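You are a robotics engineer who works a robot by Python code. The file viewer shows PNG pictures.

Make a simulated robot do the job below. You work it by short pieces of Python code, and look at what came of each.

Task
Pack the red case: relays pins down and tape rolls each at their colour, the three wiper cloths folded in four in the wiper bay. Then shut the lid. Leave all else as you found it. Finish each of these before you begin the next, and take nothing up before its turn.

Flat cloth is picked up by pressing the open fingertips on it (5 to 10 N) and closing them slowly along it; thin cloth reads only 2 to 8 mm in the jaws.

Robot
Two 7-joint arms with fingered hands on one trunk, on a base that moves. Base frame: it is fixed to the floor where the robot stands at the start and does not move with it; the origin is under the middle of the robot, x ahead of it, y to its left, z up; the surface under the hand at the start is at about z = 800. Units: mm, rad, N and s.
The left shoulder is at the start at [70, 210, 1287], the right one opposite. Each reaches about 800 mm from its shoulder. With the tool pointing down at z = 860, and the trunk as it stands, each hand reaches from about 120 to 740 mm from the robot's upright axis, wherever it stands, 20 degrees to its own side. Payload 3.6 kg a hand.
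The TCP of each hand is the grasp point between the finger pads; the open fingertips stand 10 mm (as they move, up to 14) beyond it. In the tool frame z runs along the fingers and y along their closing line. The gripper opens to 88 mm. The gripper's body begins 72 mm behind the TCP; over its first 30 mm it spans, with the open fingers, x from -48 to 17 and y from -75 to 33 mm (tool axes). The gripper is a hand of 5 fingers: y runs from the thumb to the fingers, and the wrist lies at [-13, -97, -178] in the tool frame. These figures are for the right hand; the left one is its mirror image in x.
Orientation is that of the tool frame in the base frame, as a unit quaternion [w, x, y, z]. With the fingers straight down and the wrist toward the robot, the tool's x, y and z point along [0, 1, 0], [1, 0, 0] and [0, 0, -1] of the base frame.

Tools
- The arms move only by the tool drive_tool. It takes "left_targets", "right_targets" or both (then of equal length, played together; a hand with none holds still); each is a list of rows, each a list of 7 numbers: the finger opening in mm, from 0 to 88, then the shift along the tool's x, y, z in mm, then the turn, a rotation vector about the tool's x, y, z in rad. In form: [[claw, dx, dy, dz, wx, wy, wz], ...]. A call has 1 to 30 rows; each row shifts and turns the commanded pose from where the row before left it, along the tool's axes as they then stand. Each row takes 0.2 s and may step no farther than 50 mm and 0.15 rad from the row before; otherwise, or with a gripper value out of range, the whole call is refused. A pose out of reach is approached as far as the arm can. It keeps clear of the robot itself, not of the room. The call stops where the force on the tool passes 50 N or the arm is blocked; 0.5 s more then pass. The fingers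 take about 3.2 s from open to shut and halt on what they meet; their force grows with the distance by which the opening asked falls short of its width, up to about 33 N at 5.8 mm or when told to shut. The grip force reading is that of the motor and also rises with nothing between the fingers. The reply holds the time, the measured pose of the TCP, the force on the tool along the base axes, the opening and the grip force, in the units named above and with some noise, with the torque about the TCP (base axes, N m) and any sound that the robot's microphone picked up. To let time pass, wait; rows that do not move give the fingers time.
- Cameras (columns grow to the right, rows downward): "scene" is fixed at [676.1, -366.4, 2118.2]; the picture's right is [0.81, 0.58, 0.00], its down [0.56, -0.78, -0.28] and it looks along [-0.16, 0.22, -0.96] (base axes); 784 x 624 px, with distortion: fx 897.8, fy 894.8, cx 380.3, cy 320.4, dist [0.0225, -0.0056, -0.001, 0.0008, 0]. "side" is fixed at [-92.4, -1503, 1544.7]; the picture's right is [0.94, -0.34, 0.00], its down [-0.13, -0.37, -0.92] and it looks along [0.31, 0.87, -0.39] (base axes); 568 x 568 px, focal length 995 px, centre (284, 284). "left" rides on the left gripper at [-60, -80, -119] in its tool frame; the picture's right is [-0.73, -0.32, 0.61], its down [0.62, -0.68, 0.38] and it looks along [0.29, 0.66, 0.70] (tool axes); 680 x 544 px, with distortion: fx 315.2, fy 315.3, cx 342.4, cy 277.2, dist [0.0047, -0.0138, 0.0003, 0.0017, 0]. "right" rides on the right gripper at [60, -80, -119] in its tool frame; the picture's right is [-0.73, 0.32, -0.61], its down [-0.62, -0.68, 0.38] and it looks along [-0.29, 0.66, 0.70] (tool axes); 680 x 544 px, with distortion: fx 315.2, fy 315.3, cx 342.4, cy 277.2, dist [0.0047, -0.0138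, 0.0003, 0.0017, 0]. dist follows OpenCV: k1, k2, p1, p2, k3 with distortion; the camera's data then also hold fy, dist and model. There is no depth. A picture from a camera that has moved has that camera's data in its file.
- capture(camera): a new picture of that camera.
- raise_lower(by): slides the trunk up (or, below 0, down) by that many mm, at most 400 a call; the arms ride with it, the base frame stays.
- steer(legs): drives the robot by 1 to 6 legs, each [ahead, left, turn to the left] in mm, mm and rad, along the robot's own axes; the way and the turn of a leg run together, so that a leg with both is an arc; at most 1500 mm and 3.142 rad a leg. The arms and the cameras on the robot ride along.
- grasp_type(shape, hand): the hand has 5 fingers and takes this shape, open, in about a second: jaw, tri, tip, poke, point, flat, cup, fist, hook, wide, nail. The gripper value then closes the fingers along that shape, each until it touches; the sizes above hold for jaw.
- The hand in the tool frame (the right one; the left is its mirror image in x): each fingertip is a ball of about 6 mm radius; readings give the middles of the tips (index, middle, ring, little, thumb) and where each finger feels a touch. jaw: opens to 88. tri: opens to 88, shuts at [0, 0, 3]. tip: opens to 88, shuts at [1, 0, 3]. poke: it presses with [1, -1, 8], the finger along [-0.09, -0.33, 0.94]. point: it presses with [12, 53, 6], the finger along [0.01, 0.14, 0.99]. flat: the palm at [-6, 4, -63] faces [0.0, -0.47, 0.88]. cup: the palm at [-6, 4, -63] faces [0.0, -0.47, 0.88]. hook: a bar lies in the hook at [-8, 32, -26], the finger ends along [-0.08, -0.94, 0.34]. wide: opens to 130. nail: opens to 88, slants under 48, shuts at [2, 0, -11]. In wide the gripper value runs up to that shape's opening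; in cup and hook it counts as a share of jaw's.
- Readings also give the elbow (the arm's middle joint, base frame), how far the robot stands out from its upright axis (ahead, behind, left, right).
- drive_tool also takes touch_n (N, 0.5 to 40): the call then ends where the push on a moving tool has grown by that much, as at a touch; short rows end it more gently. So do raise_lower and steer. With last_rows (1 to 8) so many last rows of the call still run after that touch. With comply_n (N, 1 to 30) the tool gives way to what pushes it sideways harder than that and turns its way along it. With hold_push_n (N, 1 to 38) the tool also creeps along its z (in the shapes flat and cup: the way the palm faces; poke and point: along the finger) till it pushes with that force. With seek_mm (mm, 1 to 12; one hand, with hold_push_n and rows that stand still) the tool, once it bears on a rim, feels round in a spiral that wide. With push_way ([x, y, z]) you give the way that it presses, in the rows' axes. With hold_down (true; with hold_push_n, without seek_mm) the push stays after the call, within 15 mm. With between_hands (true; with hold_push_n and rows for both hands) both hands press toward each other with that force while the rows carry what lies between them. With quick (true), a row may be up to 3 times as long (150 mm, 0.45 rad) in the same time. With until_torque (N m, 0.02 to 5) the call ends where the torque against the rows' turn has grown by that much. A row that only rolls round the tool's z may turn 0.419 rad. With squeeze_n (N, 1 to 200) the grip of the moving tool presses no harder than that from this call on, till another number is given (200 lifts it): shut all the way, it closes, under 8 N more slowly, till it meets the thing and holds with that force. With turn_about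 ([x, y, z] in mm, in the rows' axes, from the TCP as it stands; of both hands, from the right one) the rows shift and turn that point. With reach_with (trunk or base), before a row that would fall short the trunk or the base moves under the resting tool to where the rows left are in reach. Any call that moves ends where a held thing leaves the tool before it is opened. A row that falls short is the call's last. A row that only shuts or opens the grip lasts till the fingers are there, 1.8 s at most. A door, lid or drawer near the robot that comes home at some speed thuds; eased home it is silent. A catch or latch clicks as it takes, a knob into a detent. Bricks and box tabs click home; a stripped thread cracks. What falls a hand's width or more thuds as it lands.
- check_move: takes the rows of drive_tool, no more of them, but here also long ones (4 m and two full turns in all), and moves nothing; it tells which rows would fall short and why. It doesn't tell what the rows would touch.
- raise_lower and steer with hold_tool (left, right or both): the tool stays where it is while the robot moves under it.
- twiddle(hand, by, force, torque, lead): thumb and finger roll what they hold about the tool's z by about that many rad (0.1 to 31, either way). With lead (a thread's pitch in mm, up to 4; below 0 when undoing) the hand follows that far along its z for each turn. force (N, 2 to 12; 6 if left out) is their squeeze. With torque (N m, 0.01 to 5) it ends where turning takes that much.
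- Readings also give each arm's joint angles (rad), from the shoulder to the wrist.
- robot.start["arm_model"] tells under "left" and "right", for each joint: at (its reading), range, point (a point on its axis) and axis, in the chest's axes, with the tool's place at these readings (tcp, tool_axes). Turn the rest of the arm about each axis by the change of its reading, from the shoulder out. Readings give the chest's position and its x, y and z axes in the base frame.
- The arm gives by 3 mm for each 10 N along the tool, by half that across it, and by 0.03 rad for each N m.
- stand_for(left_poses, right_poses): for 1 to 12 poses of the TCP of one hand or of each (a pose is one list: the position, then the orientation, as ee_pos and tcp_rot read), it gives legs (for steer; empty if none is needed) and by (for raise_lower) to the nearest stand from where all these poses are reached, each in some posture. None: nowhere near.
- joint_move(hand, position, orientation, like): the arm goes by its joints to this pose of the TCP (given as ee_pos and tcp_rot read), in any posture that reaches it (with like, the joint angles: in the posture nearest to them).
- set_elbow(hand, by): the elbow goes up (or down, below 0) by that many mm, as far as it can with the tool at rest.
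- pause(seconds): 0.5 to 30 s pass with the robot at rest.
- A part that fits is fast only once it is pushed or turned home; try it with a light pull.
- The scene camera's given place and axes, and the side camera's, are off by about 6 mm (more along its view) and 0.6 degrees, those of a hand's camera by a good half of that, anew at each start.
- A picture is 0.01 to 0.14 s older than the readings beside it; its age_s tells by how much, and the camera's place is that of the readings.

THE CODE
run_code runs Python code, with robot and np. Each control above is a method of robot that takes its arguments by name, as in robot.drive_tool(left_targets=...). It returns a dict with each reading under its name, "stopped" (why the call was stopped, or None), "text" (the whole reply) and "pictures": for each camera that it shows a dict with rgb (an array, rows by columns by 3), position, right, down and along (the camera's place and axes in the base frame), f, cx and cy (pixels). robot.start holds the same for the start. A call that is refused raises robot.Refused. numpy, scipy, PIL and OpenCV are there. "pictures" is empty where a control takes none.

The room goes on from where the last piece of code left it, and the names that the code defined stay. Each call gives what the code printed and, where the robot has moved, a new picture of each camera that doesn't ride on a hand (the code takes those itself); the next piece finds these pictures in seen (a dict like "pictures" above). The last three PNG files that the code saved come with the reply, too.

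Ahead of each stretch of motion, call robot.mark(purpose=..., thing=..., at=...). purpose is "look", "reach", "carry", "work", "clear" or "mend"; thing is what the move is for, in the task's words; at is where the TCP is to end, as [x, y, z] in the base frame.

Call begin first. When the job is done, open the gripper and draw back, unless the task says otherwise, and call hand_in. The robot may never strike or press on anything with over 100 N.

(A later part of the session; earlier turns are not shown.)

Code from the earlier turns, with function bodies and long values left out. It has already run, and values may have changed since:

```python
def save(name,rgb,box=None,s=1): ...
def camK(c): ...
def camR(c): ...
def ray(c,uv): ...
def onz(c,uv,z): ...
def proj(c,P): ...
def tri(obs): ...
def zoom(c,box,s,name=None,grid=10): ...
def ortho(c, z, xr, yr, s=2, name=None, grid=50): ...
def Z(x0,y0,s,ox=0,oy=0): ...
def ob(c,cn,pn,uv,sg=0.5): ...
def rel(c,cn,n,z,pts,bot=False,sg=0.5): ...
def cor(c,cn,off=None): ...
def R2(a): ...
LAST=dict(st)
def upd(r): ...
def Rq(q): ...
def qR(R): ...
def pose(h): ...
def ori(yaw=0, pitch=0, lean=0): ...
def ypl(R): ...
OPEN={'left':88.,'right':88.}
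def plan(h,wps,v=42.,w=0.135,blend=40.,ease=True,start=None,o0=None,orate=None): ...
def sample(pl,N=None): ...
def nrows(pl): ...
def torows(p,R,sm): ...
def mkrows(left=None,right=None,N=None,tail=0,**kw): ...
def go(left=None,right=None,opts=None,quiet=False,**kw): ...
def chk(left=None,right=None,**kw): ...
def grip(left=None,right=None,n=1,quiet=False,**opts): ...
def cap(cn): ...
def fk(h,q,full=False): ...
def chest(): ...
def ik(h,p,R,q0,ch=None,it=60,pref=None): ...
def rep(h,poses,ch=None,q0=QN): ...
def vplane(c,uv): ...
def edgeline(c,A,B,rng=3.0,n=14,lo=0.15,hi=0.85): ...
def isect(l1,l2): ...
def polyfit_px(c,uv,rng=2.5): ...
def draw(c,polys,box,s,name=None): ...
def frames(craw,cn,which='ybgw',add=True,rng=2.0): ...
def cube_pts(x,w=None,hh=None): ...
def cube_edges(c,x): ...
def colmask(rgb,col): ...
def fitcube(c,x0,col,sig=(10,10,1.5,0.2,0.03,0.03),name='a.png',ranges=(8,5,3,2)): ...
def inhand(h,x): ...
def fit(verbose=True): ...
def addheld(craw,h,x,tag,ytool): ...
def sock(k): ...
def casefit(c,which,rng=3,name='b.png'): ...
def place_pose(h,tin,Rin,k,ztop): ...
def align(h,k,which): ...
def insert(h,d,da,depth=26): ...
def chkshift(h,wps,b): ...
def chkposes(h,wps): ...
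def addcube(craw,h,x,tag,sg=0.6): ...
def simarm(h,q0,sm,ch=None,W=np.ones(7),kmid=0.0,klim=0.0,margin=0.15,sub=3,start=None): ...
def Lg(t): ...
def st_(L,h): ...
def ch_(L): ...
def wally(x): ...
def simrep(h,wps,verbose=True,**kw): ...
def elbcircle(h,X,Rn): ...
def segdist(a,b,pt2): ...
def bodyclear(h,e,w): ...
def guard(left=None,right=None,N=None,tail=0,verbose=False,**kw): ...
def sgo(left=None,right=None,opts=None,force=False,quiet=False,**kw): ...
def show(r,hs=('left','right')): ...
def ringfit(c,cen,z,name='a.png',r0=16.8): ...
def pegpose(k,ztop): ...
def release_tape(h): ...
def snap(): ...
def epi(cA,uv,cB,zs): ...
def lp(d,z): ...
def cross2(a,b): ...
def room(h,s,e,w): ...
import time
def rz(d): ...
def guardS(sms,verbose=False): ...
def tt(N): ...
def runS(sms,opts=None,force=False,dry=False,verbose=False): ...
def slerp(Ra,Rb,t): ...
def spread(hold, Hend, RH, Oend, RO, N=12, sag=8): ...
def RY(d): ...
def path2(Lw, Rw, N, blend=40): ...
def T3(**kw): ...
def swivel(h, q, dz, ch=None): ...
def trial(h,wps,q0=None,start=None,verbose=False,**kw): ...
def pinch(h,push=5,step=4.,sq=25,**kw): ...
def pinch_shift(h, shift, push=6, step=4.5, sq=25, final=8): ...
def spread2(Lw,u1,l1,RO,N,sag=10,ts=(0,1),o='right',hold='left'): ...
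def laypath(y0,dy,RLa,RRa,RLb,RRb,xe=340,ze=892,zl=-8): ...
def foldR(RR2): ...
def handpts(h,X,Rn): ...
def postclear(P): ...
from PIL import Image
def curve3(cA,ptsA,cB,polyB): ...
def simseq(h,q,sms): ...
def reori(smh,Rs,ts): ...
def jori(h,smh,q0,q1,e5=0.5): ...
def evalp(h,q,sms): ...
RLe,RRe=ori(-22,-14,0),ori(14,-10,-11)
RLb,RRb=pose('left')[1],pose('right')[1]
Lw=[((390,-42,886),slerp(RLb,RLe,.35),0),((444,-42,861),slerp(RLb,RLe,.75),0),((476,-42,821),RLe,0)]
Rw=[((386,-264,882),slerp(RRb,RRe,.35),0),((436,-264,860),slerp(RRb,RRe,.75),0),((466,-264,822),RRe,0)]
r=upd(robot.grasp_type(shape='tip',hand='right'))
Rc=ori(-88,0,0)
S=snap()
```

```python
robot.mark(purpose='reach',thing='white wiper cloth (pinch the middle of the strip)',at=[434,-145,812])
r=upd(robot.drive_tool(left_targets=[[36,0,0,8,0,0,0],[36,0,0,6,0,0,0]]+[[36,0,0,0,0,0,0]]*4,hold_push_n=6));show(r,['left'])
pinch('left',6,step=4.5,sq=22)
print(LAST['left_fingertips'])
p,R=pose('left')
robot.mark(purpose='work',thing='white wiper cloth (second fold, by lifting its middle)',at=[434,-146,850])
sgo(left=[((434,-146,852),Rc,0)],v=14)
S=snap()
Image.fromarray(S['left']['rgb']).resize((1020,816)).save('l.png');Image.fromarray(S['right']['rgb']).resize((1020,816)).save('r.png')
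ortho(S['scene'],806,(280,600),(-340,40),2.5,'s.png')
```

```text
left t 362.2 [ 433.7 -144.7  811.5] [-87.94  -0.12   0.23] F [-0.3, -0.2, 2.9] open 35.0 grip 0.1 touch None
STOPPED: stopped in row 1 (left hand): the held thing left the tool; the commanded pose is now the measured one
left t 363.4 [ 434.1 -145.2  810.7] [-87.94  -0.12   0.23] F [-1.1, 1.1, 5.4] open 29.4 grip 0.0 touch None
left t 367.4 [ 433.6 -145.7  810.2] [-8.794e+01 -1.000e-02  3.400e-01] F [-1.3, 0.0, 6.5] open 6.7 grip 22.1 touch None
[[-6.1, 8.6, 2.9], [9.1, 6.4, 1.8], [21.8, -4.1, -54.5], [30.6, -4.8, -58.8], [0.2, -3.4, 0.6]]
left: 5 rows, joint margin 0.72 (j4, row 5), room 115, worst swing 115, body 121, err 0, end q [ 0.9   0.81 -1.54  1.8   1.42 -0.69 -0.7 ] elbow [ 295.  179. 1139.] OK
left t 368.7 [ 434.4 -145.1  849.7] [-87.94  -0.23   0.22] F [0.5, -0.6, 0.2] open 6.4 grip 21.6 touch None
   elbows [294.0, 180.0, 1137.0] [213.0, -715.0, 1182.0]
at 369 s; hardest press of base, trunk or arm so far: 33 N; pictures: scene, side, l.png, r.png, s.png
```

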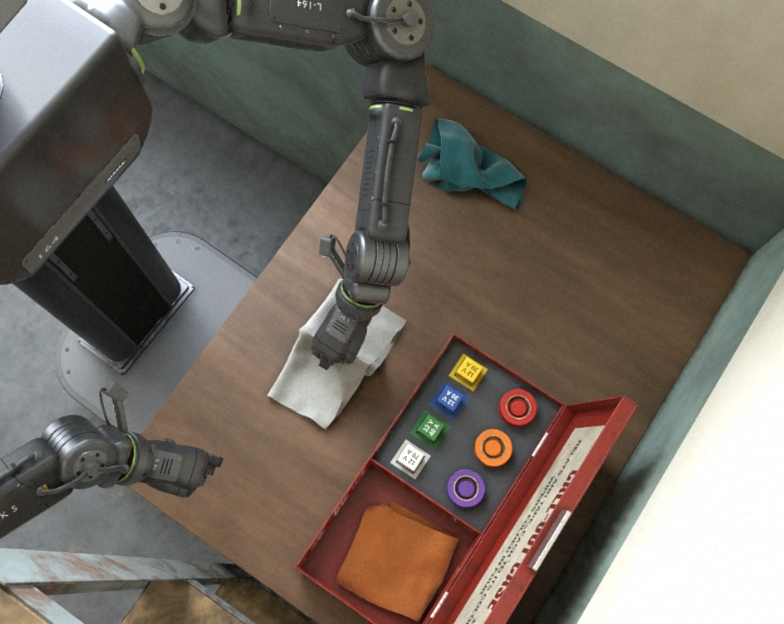

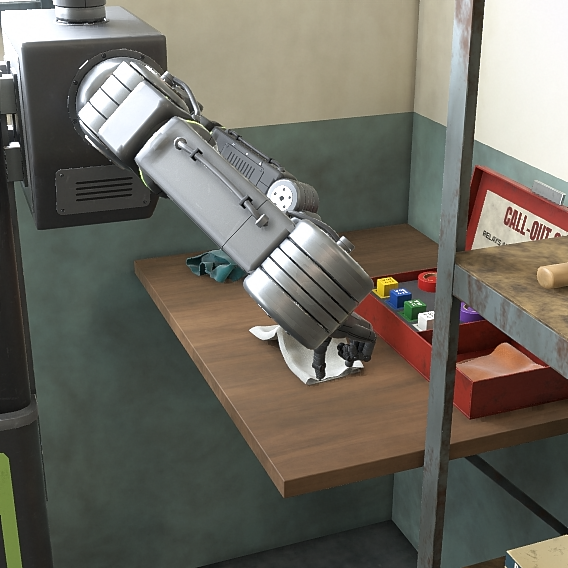

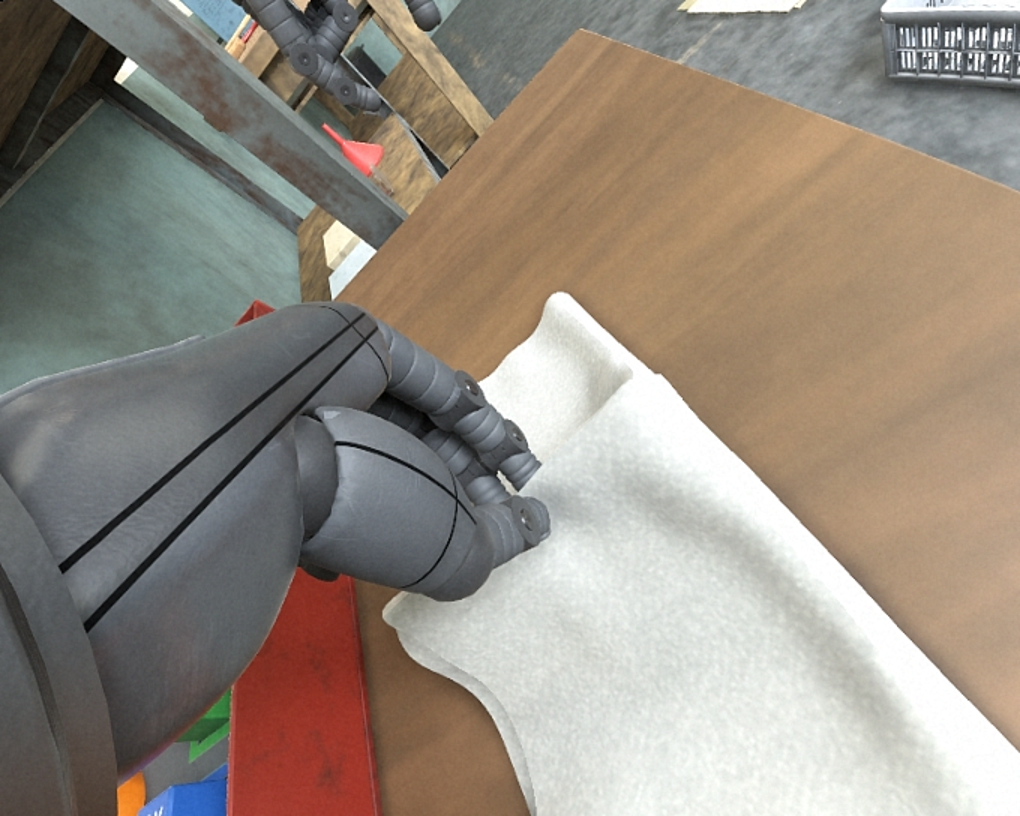

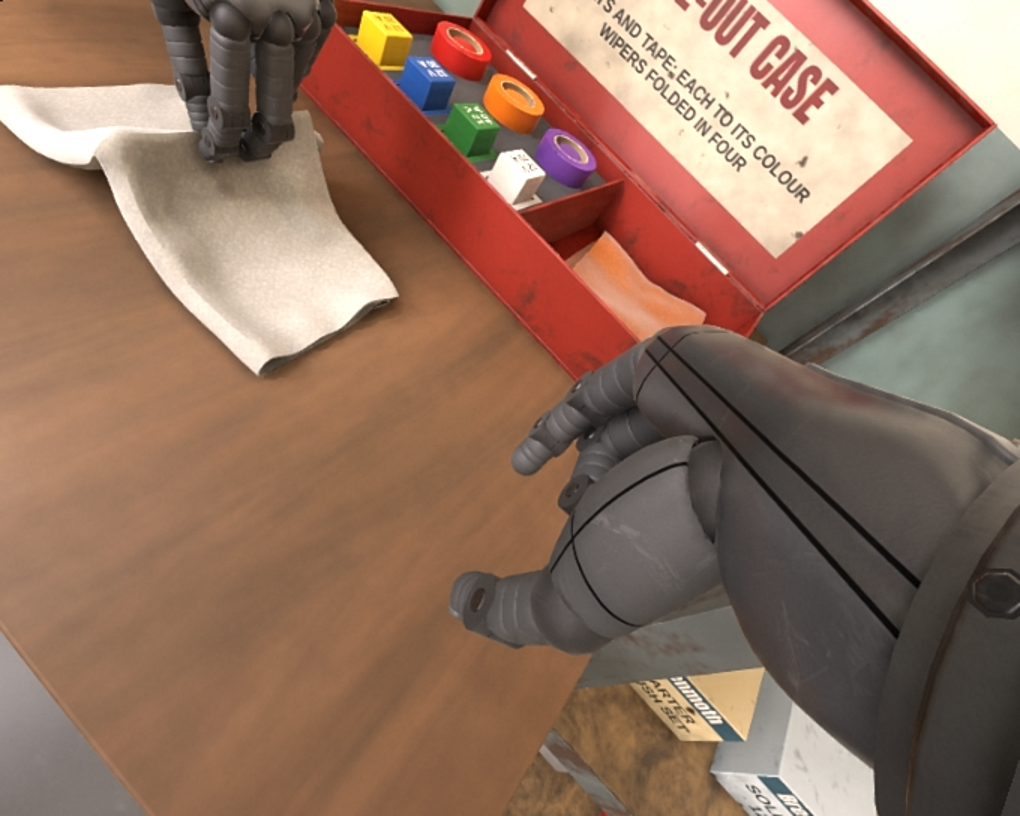

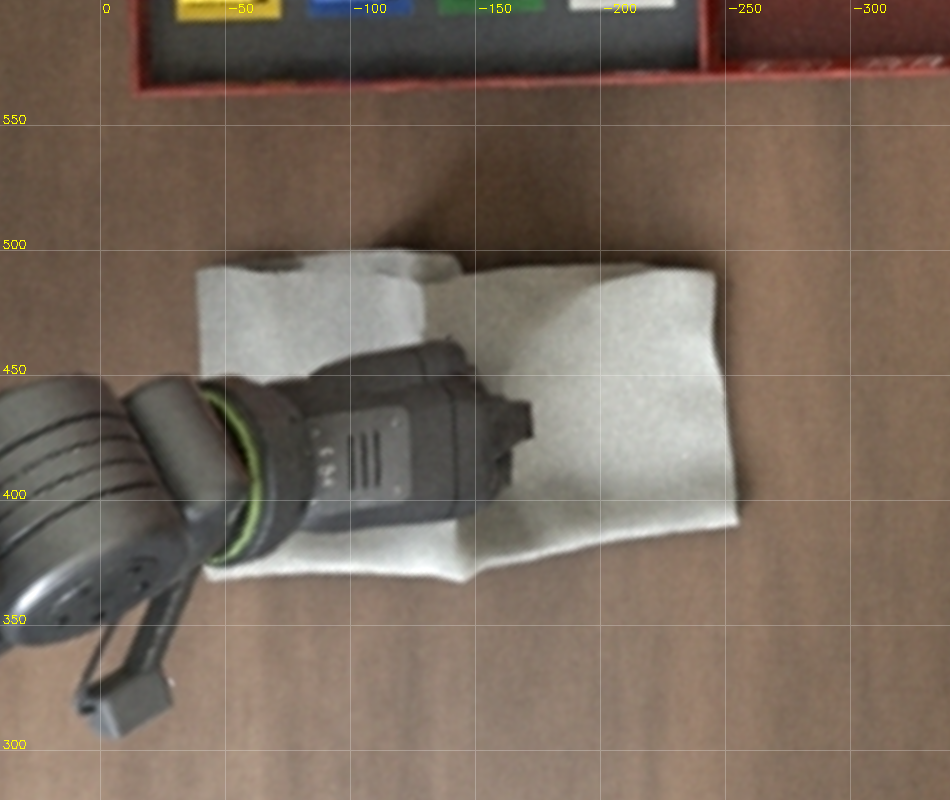

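```python
robot.mark(purpose='carry',thing='white wiper cloth (folded in four) to the wiper bay',at=[470,-195,975])
sgo(left=[((434,-146,935),Rc,0),((470,-195,975),ori(-80,15),0)],v=26,blend=25)
time.sleep(1)
S=snap()
Image.fromarray(S['left']['rgb']).resize((1020,816)).save('l.png');Image.fromarray(S['right']['rgb']).resize((1020,816)).save('r.png')
zoom(S['side'],(260,220,420,400),5,'d.png',10)
```

```text
left: 8 rows, joint margin 0.53 (j4, row 5), room 98, worst swing 98, body 128, err 0, end q [ 0.98  0.85 -1.38  1.96  1.52 -0.63 -0.53] elbow [ 302.  189. 1163.] OK
left t 370.8 [ 469.2 -195.3  975.7] [-80.22  15.03  -0.45] F [-0.4, 1.0, -0.3] open 6.4 grip 22.1 touch None
   elbows [302.0, 191.0, 1164.0] [213.0, -715.0, 1181.0]
at 372 s; hardest press of base, trunk or arm so far: 33 N; pictures: scene, side, l.png, r.png, d.png
```

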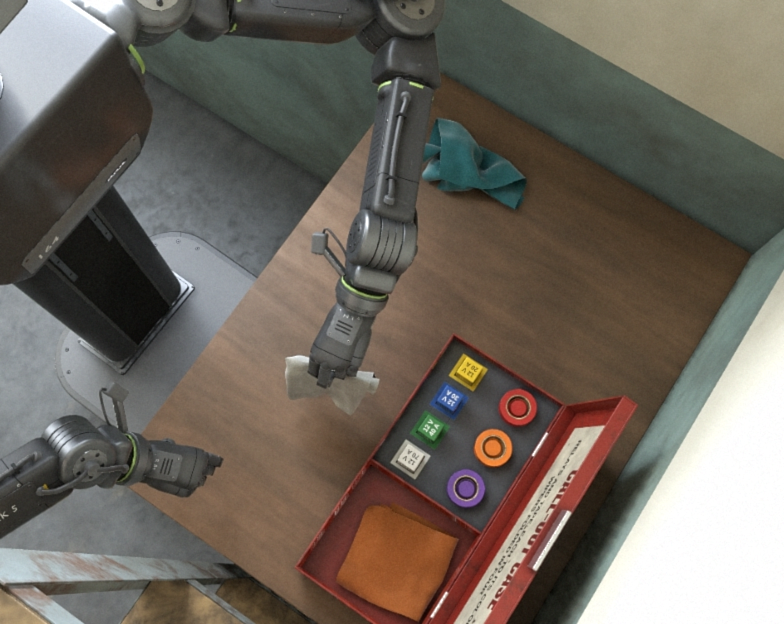

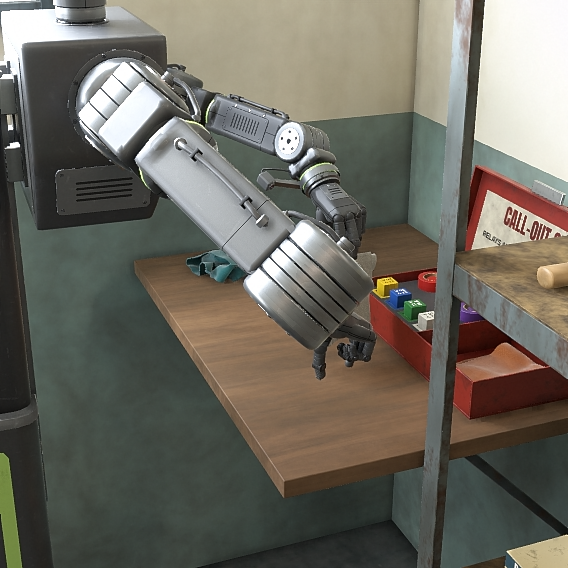

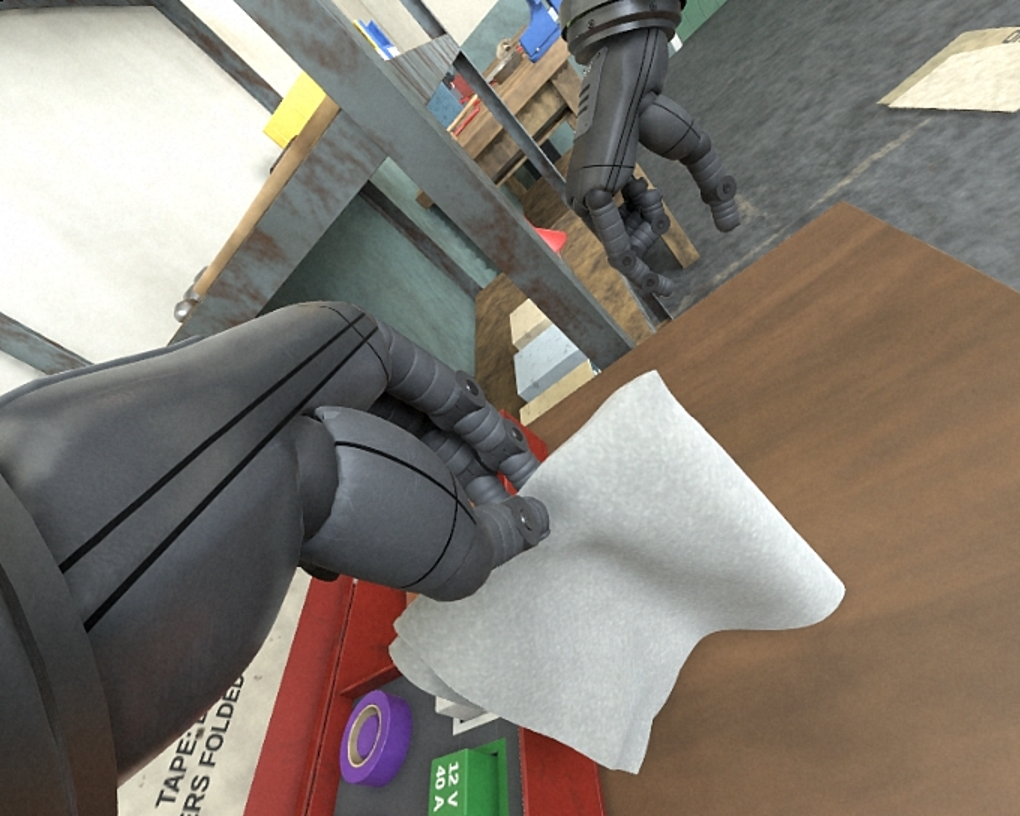

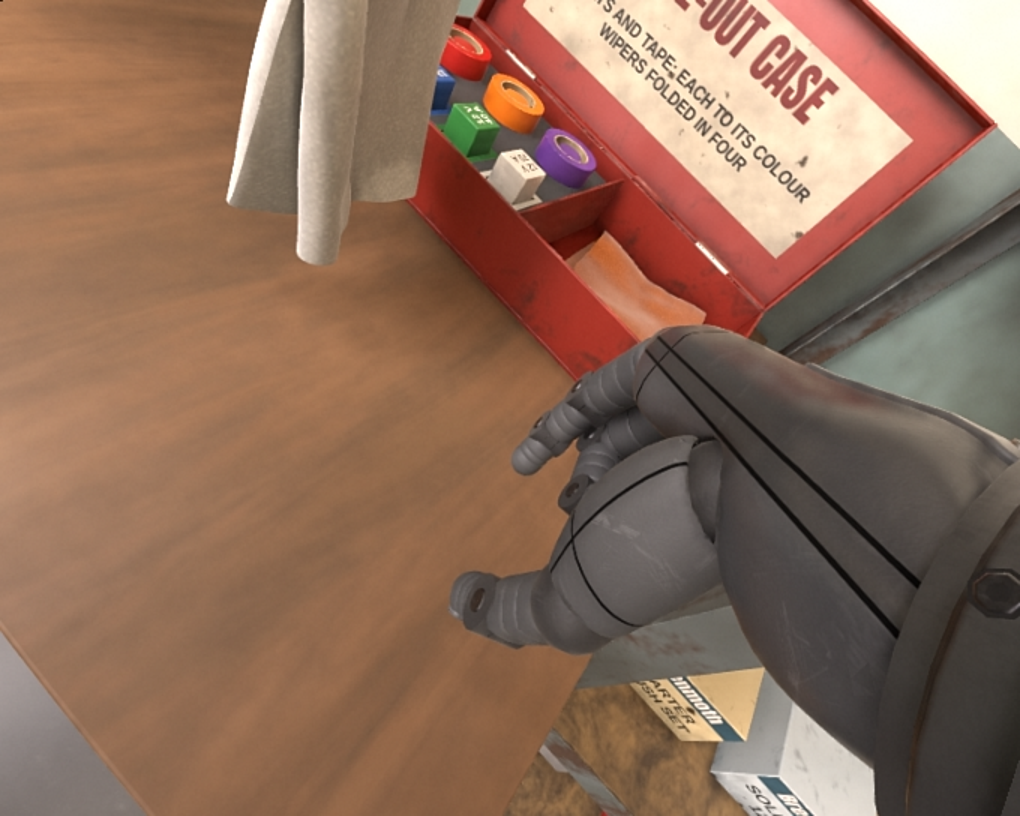

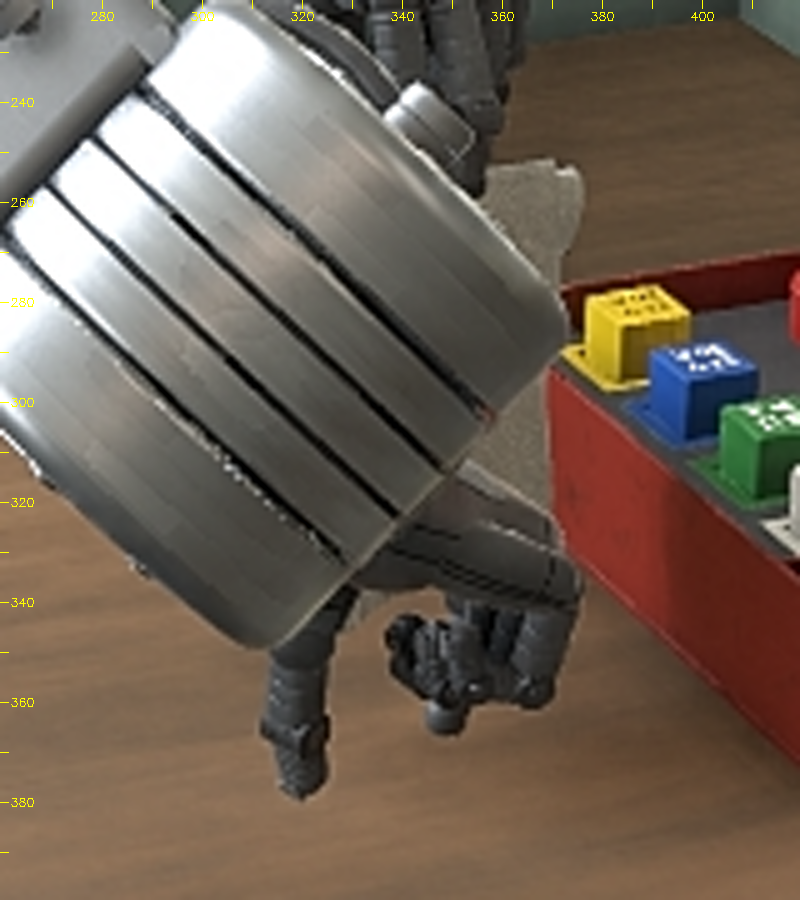

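```python
ortho(S['scene'],900,(360,580),(-300,-100),4,'s.png')
zoom(S['scene'],(270,330,400,430),8,'d.png',10)
T3(scene=(289,399),right=(212,175))
```

```text
[ 428.7 -242.9  854. ] [[np.float64(0.0), np.float64(-1.9)], [np.float64(3.6), np.float64(2.2)]]
at 372 s; hardest press of base, trunk or arm so far: 33 N; pictures: s.png, d.png
```

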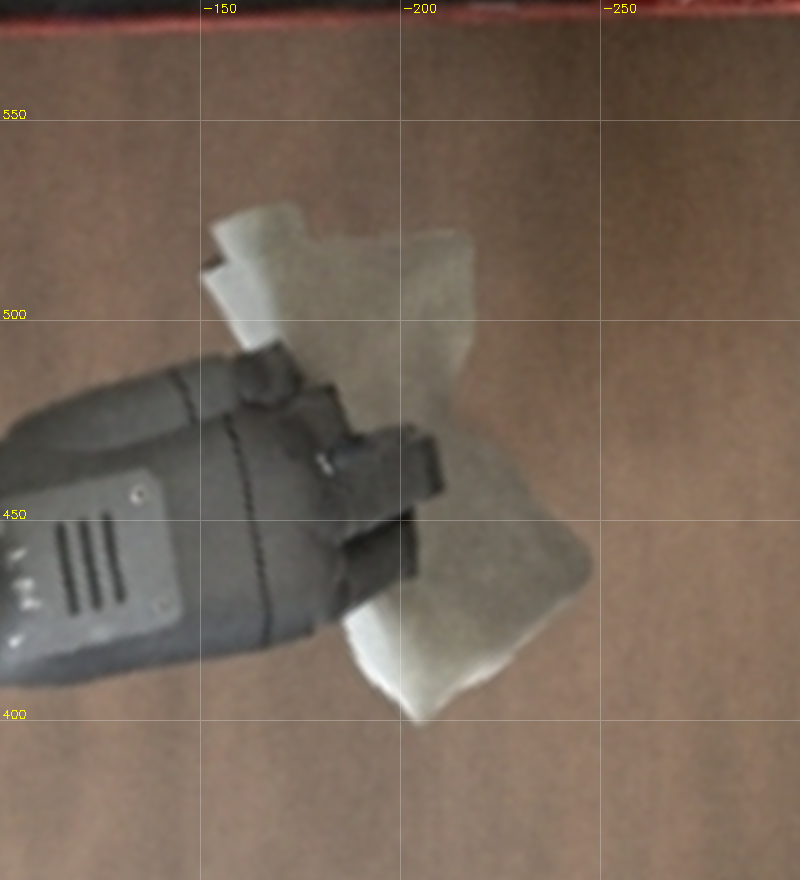

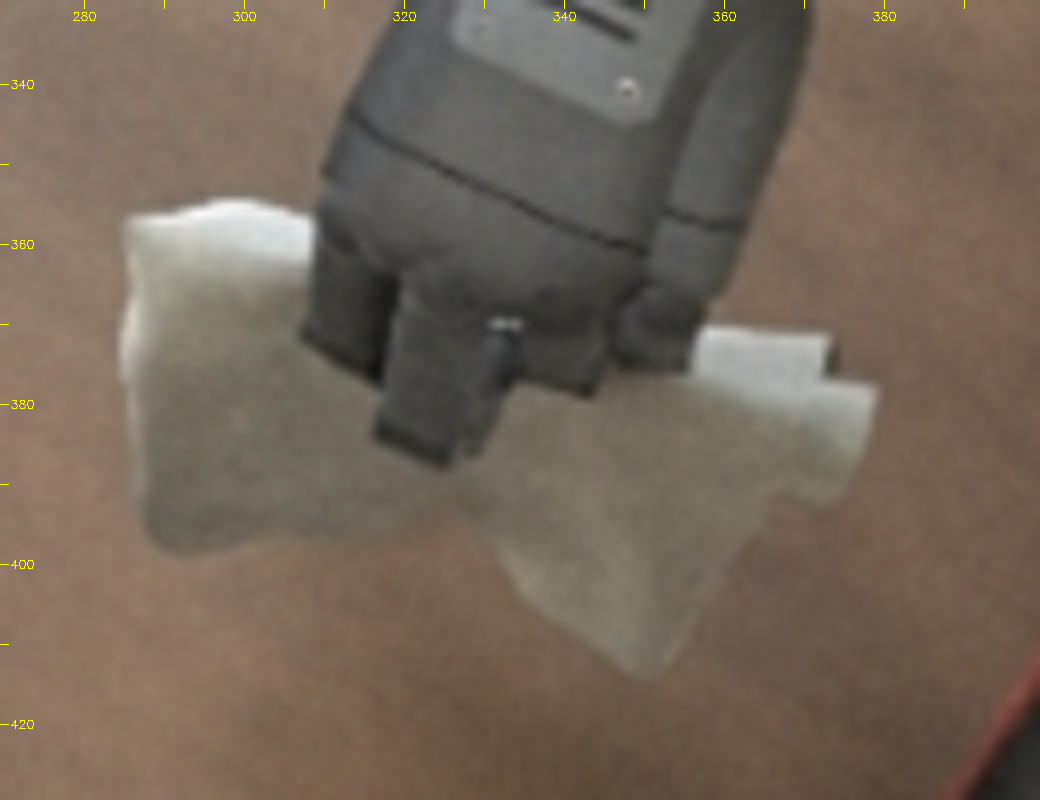

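```python
robot.mark(purpose='carry',thing='white wiper cloth (folded in four) to the wiper bay',at=[710,-329,846])
r=upd(robot.steer(legs=[[55,0,-0.25]],hold_tool='right'));show(r,['left','right']);print(chest()[0],LAST['left_elbow'],LAST['right_elbow'])
W=[((542,-328,968),ori(-32,2,14),0),((575,-333,942),ori(-20,2,14),0),((640,-333,916),ori(-15,7,10),0),((682,-330,887),ori(-11,8,5),0),((710,-329,846),ori(-8,8),0)]
guard(left=W,v=30,blend=20,verbose=True)
```

```text
left t 374.8 [ 518.7 -308.5  975.8] [-94.56  15.05  -0.37] F [-0.3, 0.2, 0.0] open 6.4 grip 22.7 touch None
right t 374.8 [ 384.4 -385.4  900.3] [ 20.04  -0.1  -10.15] F [0.0, -1.2, 0.2] open 40.3 grip 0.1 touch None
[  99.3 -239.  1283.1] [452.0, 107.0, 1164.0] [194.0, -721.0, 1142.0]
left: 17 rows, joint margin 0.21 (j6, row 10), room 193, worst swing 193, body 66, err 0, end q [ 0.78  0.26 -1.19  1.2   0.08 -1.03  1.24] elbow [ 445.  -56. 1076.] OK
    [ 520. -310.  975.] [-90.  15.   1.] [ 0.98  0.85 -1.39  1.98  1.42 -0.61 -0.38] [ 452.  106. 1163.]
    [ 523. -312.  974.] [-82.  14.   3.] [ 0.96  0.85 -1.38  2.01  1.24 -0.61 -0.11] [ 451.  106. 1159.]
    [ 526. -315.  973.] [-75.  13.   6.] [ 0.92  0.84 -1.34  2.03  1.06 -0.65  0.13] [ 448.  104. 1152.]
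    [ 529. -317.  972.] [-67.  11.   8.] [ 0.88  0.82 -1.3   2.06  0.91 -0.71  0.35] [ 444.  101. 1142.]
    [ 532. -319.  971.] [-59.  10.   9.] [ 0.83  0.79 -1.25  2.07  0.79 -0.8   0.54] [ 441.   95. 1132.]
    [ 534. -321.  970.] [-52.   8.  11.] [ 0.8   0.76 -1.22  2.08  0.69 -0.89  0.7 ] [ 439.   88. 1122.]
    [ 537. -323.  969.] [-44.   6.  12.] [ 0.77  0.72 -1.19  2.09  0.61 -0.99  0.85] [ 438.   80. 1113.]
    [ 540. -325.  968.] [-37.   4.  13.] [ 0.75  0.68 -1.16  2.09  0.55 -1.09  0.98] [ 437.   70. 1105.]
    [ 548. -328.  963.] [-30.   2.  14.] [ 0.73  0.63 -1.15  2.06  0.48 -1.18  1.09] [ 436.   57. 1096.]
    [ 570. -332.  947.] [-22.   2.  14.] [ 0.71  0.58 -1.14  1.98  0.39 -1.21  1.18] [ 434.   43. 1086.]
    [ 595. -333.  934.] [-18.   4.  13.] [ 0.71  0.54 -1.14  1.88  0.32 -1.19  1.21] [ 434.   32. 1082.]
    [ 623. -333.  923.] [-16.   6.  11.] [ 0.72  0.51 -1.14  1.78  0.26 -1.15  1.21] [ 437.   22. 1080.]
    [ 649. -332.  909.] [-14.   7.   9.] [ 0.73  0.47 -1.15  1.67  0.21 -1.12  1.22] [ 440.    8. 1079.]
    [ 673. -331.  892.] [-12.   8.   6.] [ 0.75  0.41 -1.16  1.53  0.17 -1.1   1.22] [ 443.  -10. 1078.]
    [ 693. -330.  870.] [-10.   8.   3.] [ 0.77  0.34 -1.18  1.38  0.12 -1.07  1.23] [ 445.  -31. 1077.]
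    [ 705. -329.  853.] [-9.  8.  1.] [ 0.78  0.29 -1.19  1.25  0.09 -1.04  1.23] [ 445.  -48. 1076.]
    [ 710. -329.  846.] [-8.  8. -0.] [ 0.78  0.26 -1.19  1.2   0.08 -1.03  1.24] [ 445.  -56. 1076.]
at 375 s; hardest press of base, trunk or arm so far: 33 N; pictures: scene, side
```

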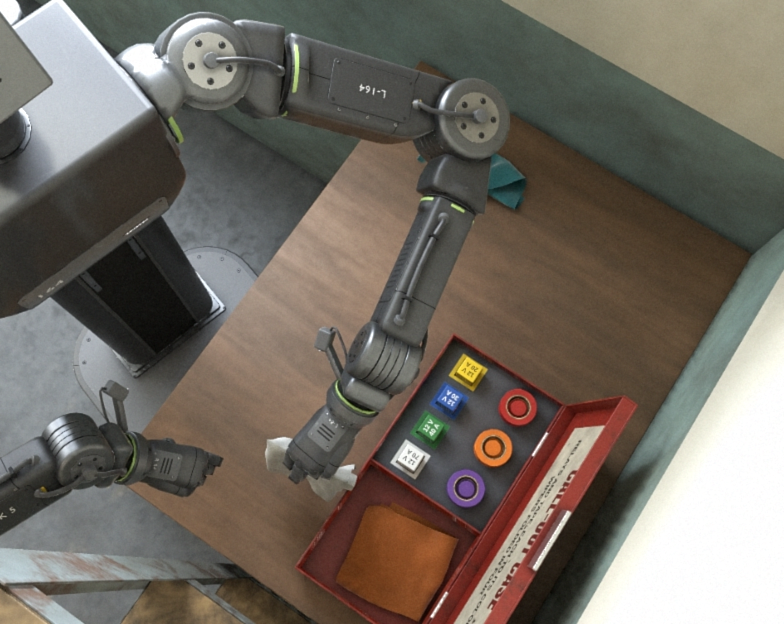

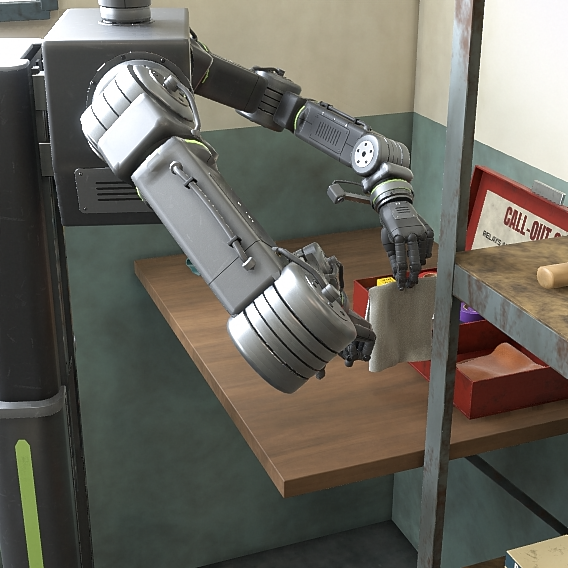

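```python
sgo(left=W,v=30,blend=20)
time.sleep(.6);S=snap()
Image.fromarray(S['left']['rgb']).resize((1020,816)).save('l.png')
ortho(S['scene'],830,(550,790),(-450,-210),4,'s.png')
zoom(S['side'],(420,300,568,430),6,'d.png',10)
```

```text
left: 17 rows, joint margin 0.21 (j6, row 10), room 193, worst swing 193, body 66, err 0, end q [ 0.78  0.26 -1.19  1.2   0.08 -1.03  1.24] elbow [ 445.  -56. 1076.] OK
left t 379.2 [ 710.1 -329.9  846.1] [-8.04  8.06  0.17] F [-0.7, -0.1, 0.5] open 6.2 grip 21.6 touch None
   elbows [445.0, -53.0, 1075.0] [194.0, -721.0, 1142.0]
at 379 s; hardest press of base, trunk or arm so far: 33 N; pictures: scene, side, l.png, s.png, d.png
```

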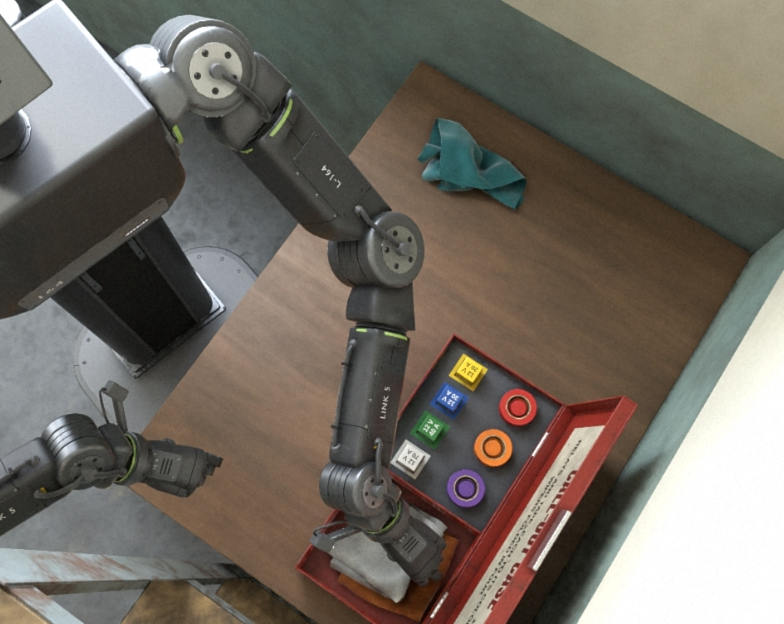

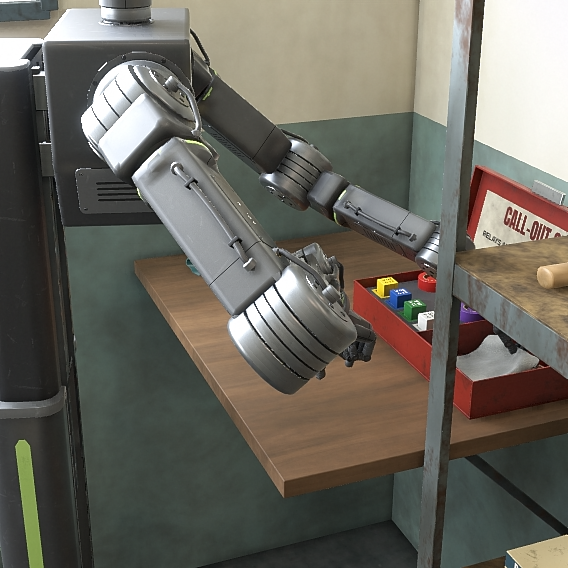

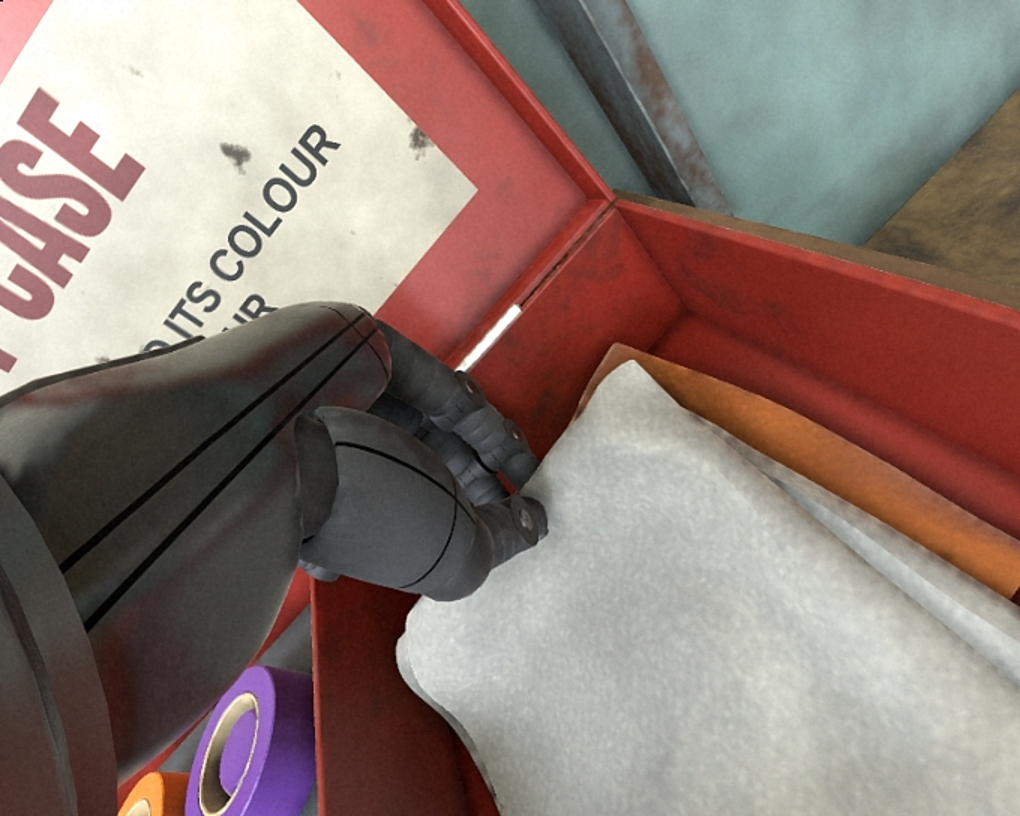

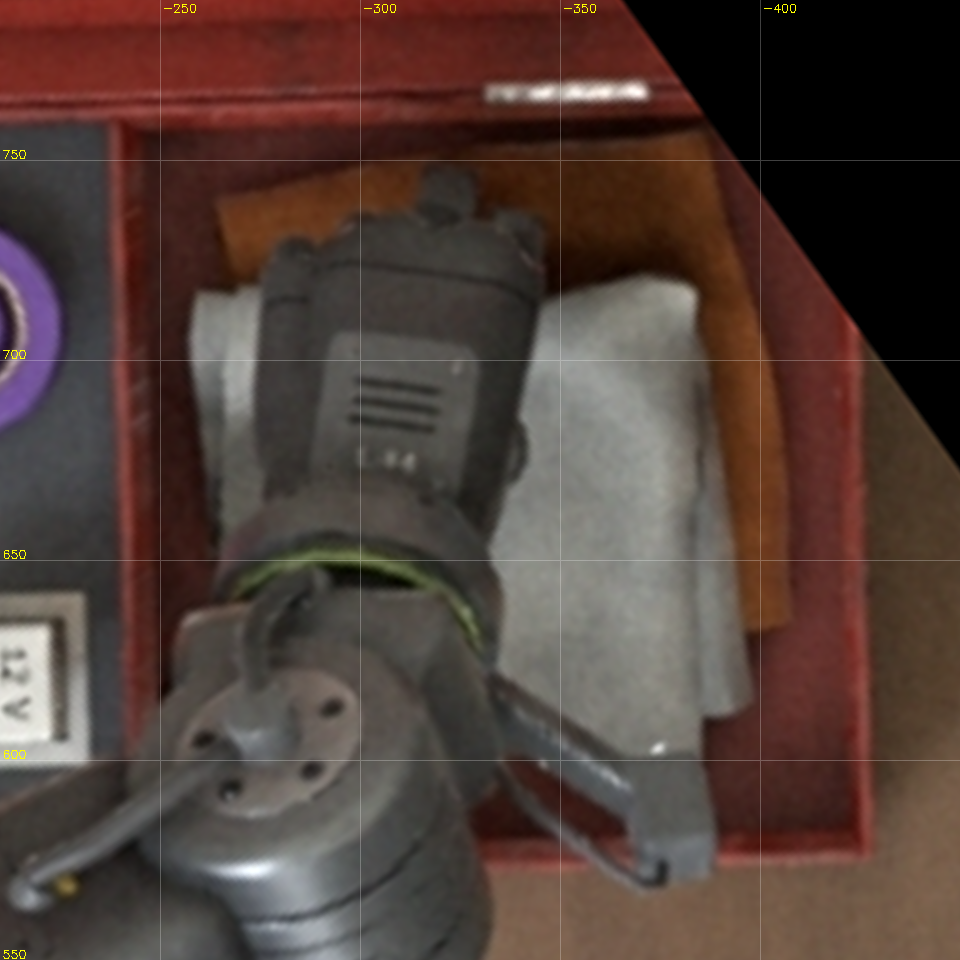

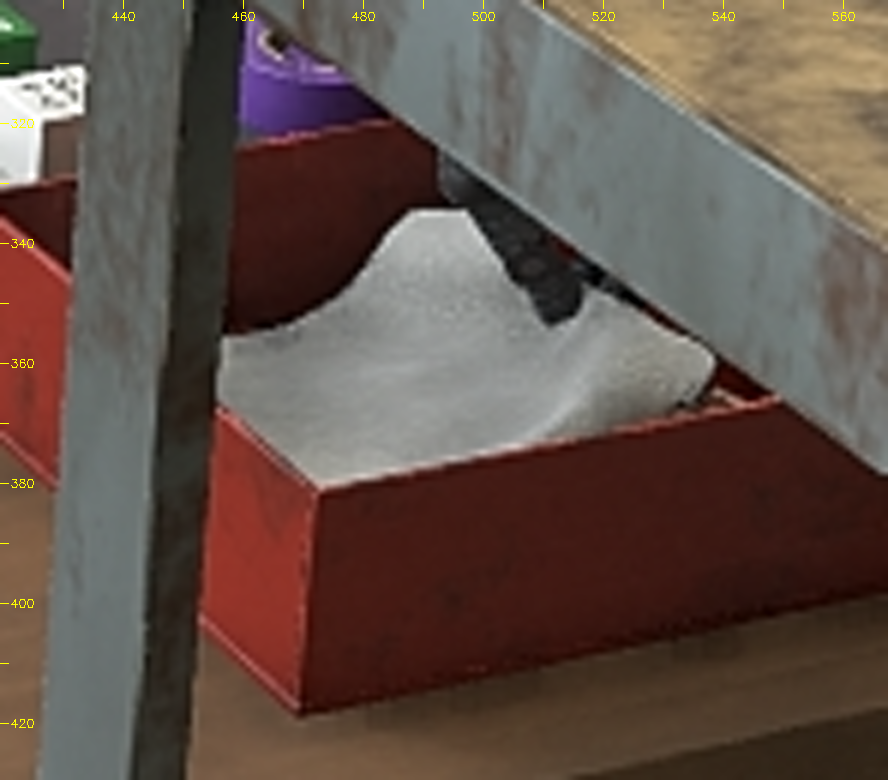

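```python
robot.mark(purpose='clear',thing='white wiper cloth',at=[712,-329,872])
sgo(left=[((715,-329,845),ori(-8,7),16),((717,-329,850),ori(-8,7),28),((712,-329,872),ori(-9,7),28)],v=14,orate=6,blend=6)
time.sleep(.4);S=snap()
Image.fromarray(S['left']['rgb']).resize((1020,816)).save('l.png')
zoom(S['side'],(420,300,568,430),6,'d.png',10)
```

```text
left: 8 rows, joint margin 0.33 (j6, row 8), room 347, worst swing 344, body 66, err 0, end q [ 0.82  0.3  -1.18  1.28  0.15 -1.09  1.18] elbow [ 453.  -48. 1085.] OK
left t 381.1 [ 712.2 -328.9  871.7] [-9.04  7.05 -0.31] F [0.0, 0.0, 0.3] open 25.8 grip 0.1 touch None
   elbows [452.0, -47.0, 1083.0] [194.0, -721.0, 1142.0]
at 381 s; hardest press of base, trunk or arm so far: 33 N; pictures: scene, side, l.png, d.png
```

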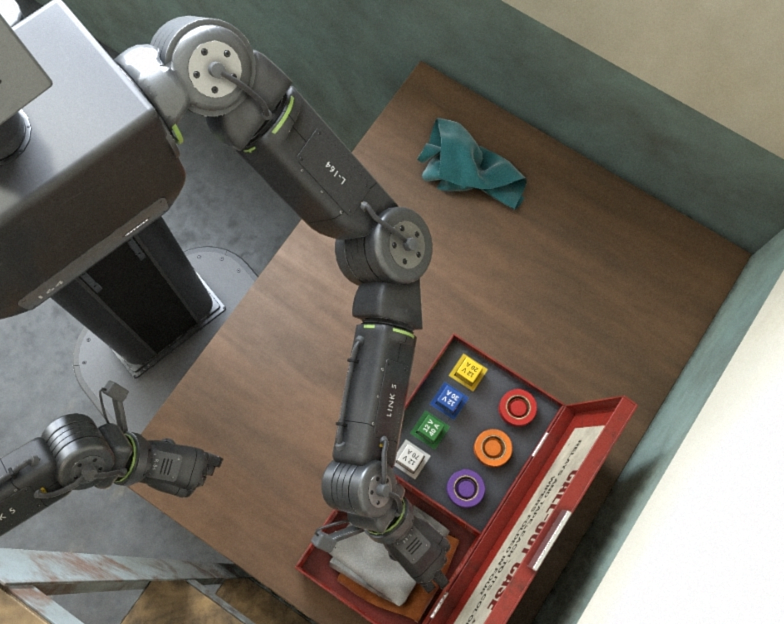

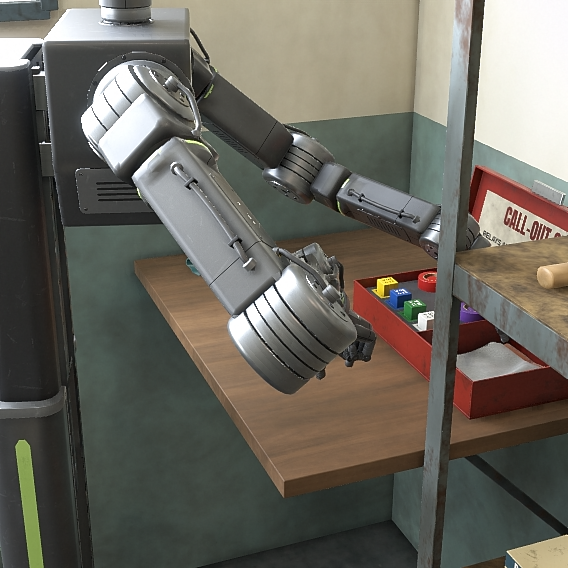

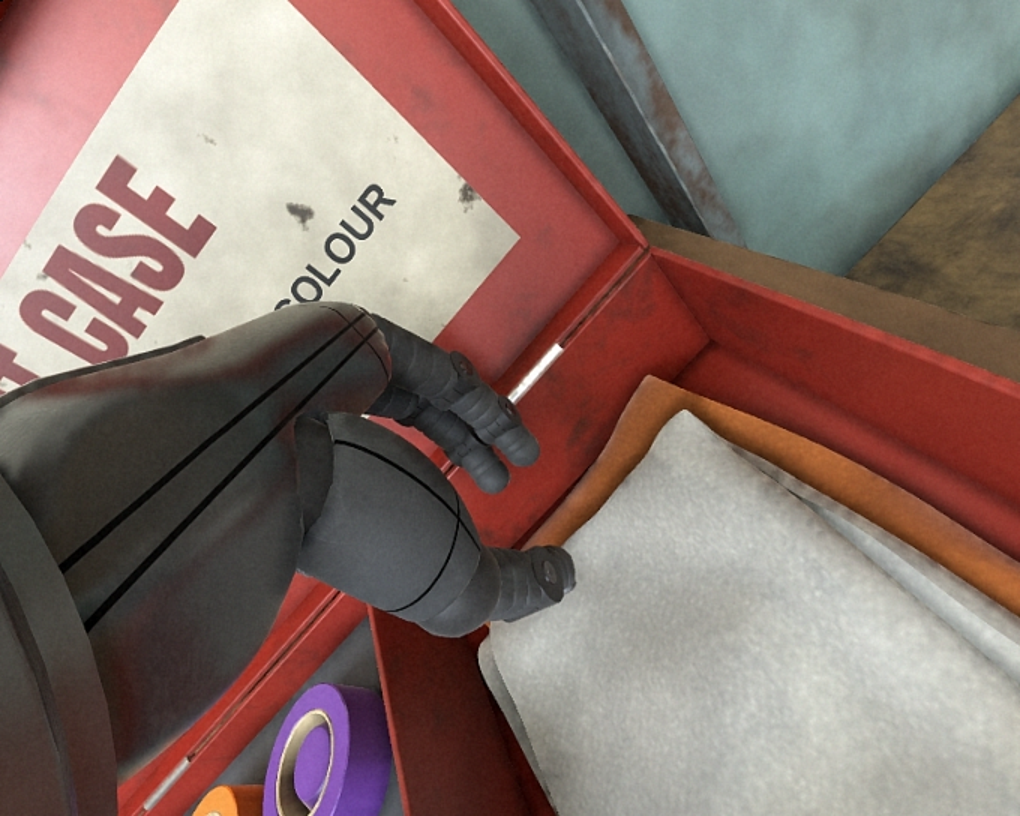

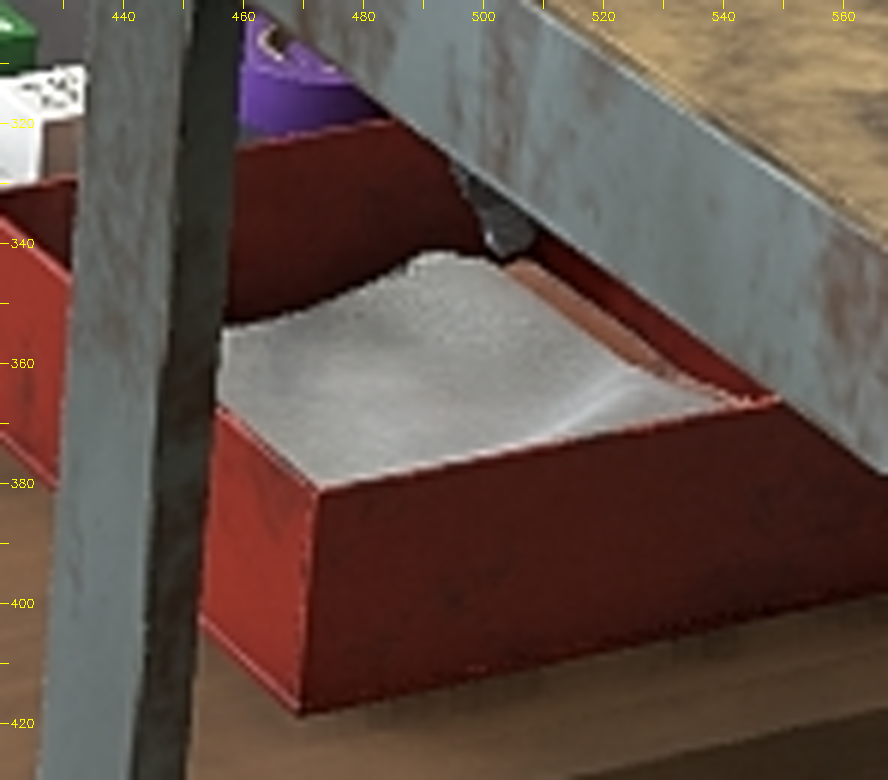

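```python
zoom(S['scene'],(405,105,540,220),8,'d.png',10)
ortho(S['scene'],812,(320,550),(140,320),4.5,'s.png',25)
st=robot.start['pictures'];print(st.keys())
zoom(st['side'],(170,235,300,295),10,'e.png',10)
```

```text
dict_keys(['scene', 'right', 'left', 'side'])
at 381 s; hardest press of base, trunk or arm so far: 33 N; pictures: d.png, s.png, e.png
```

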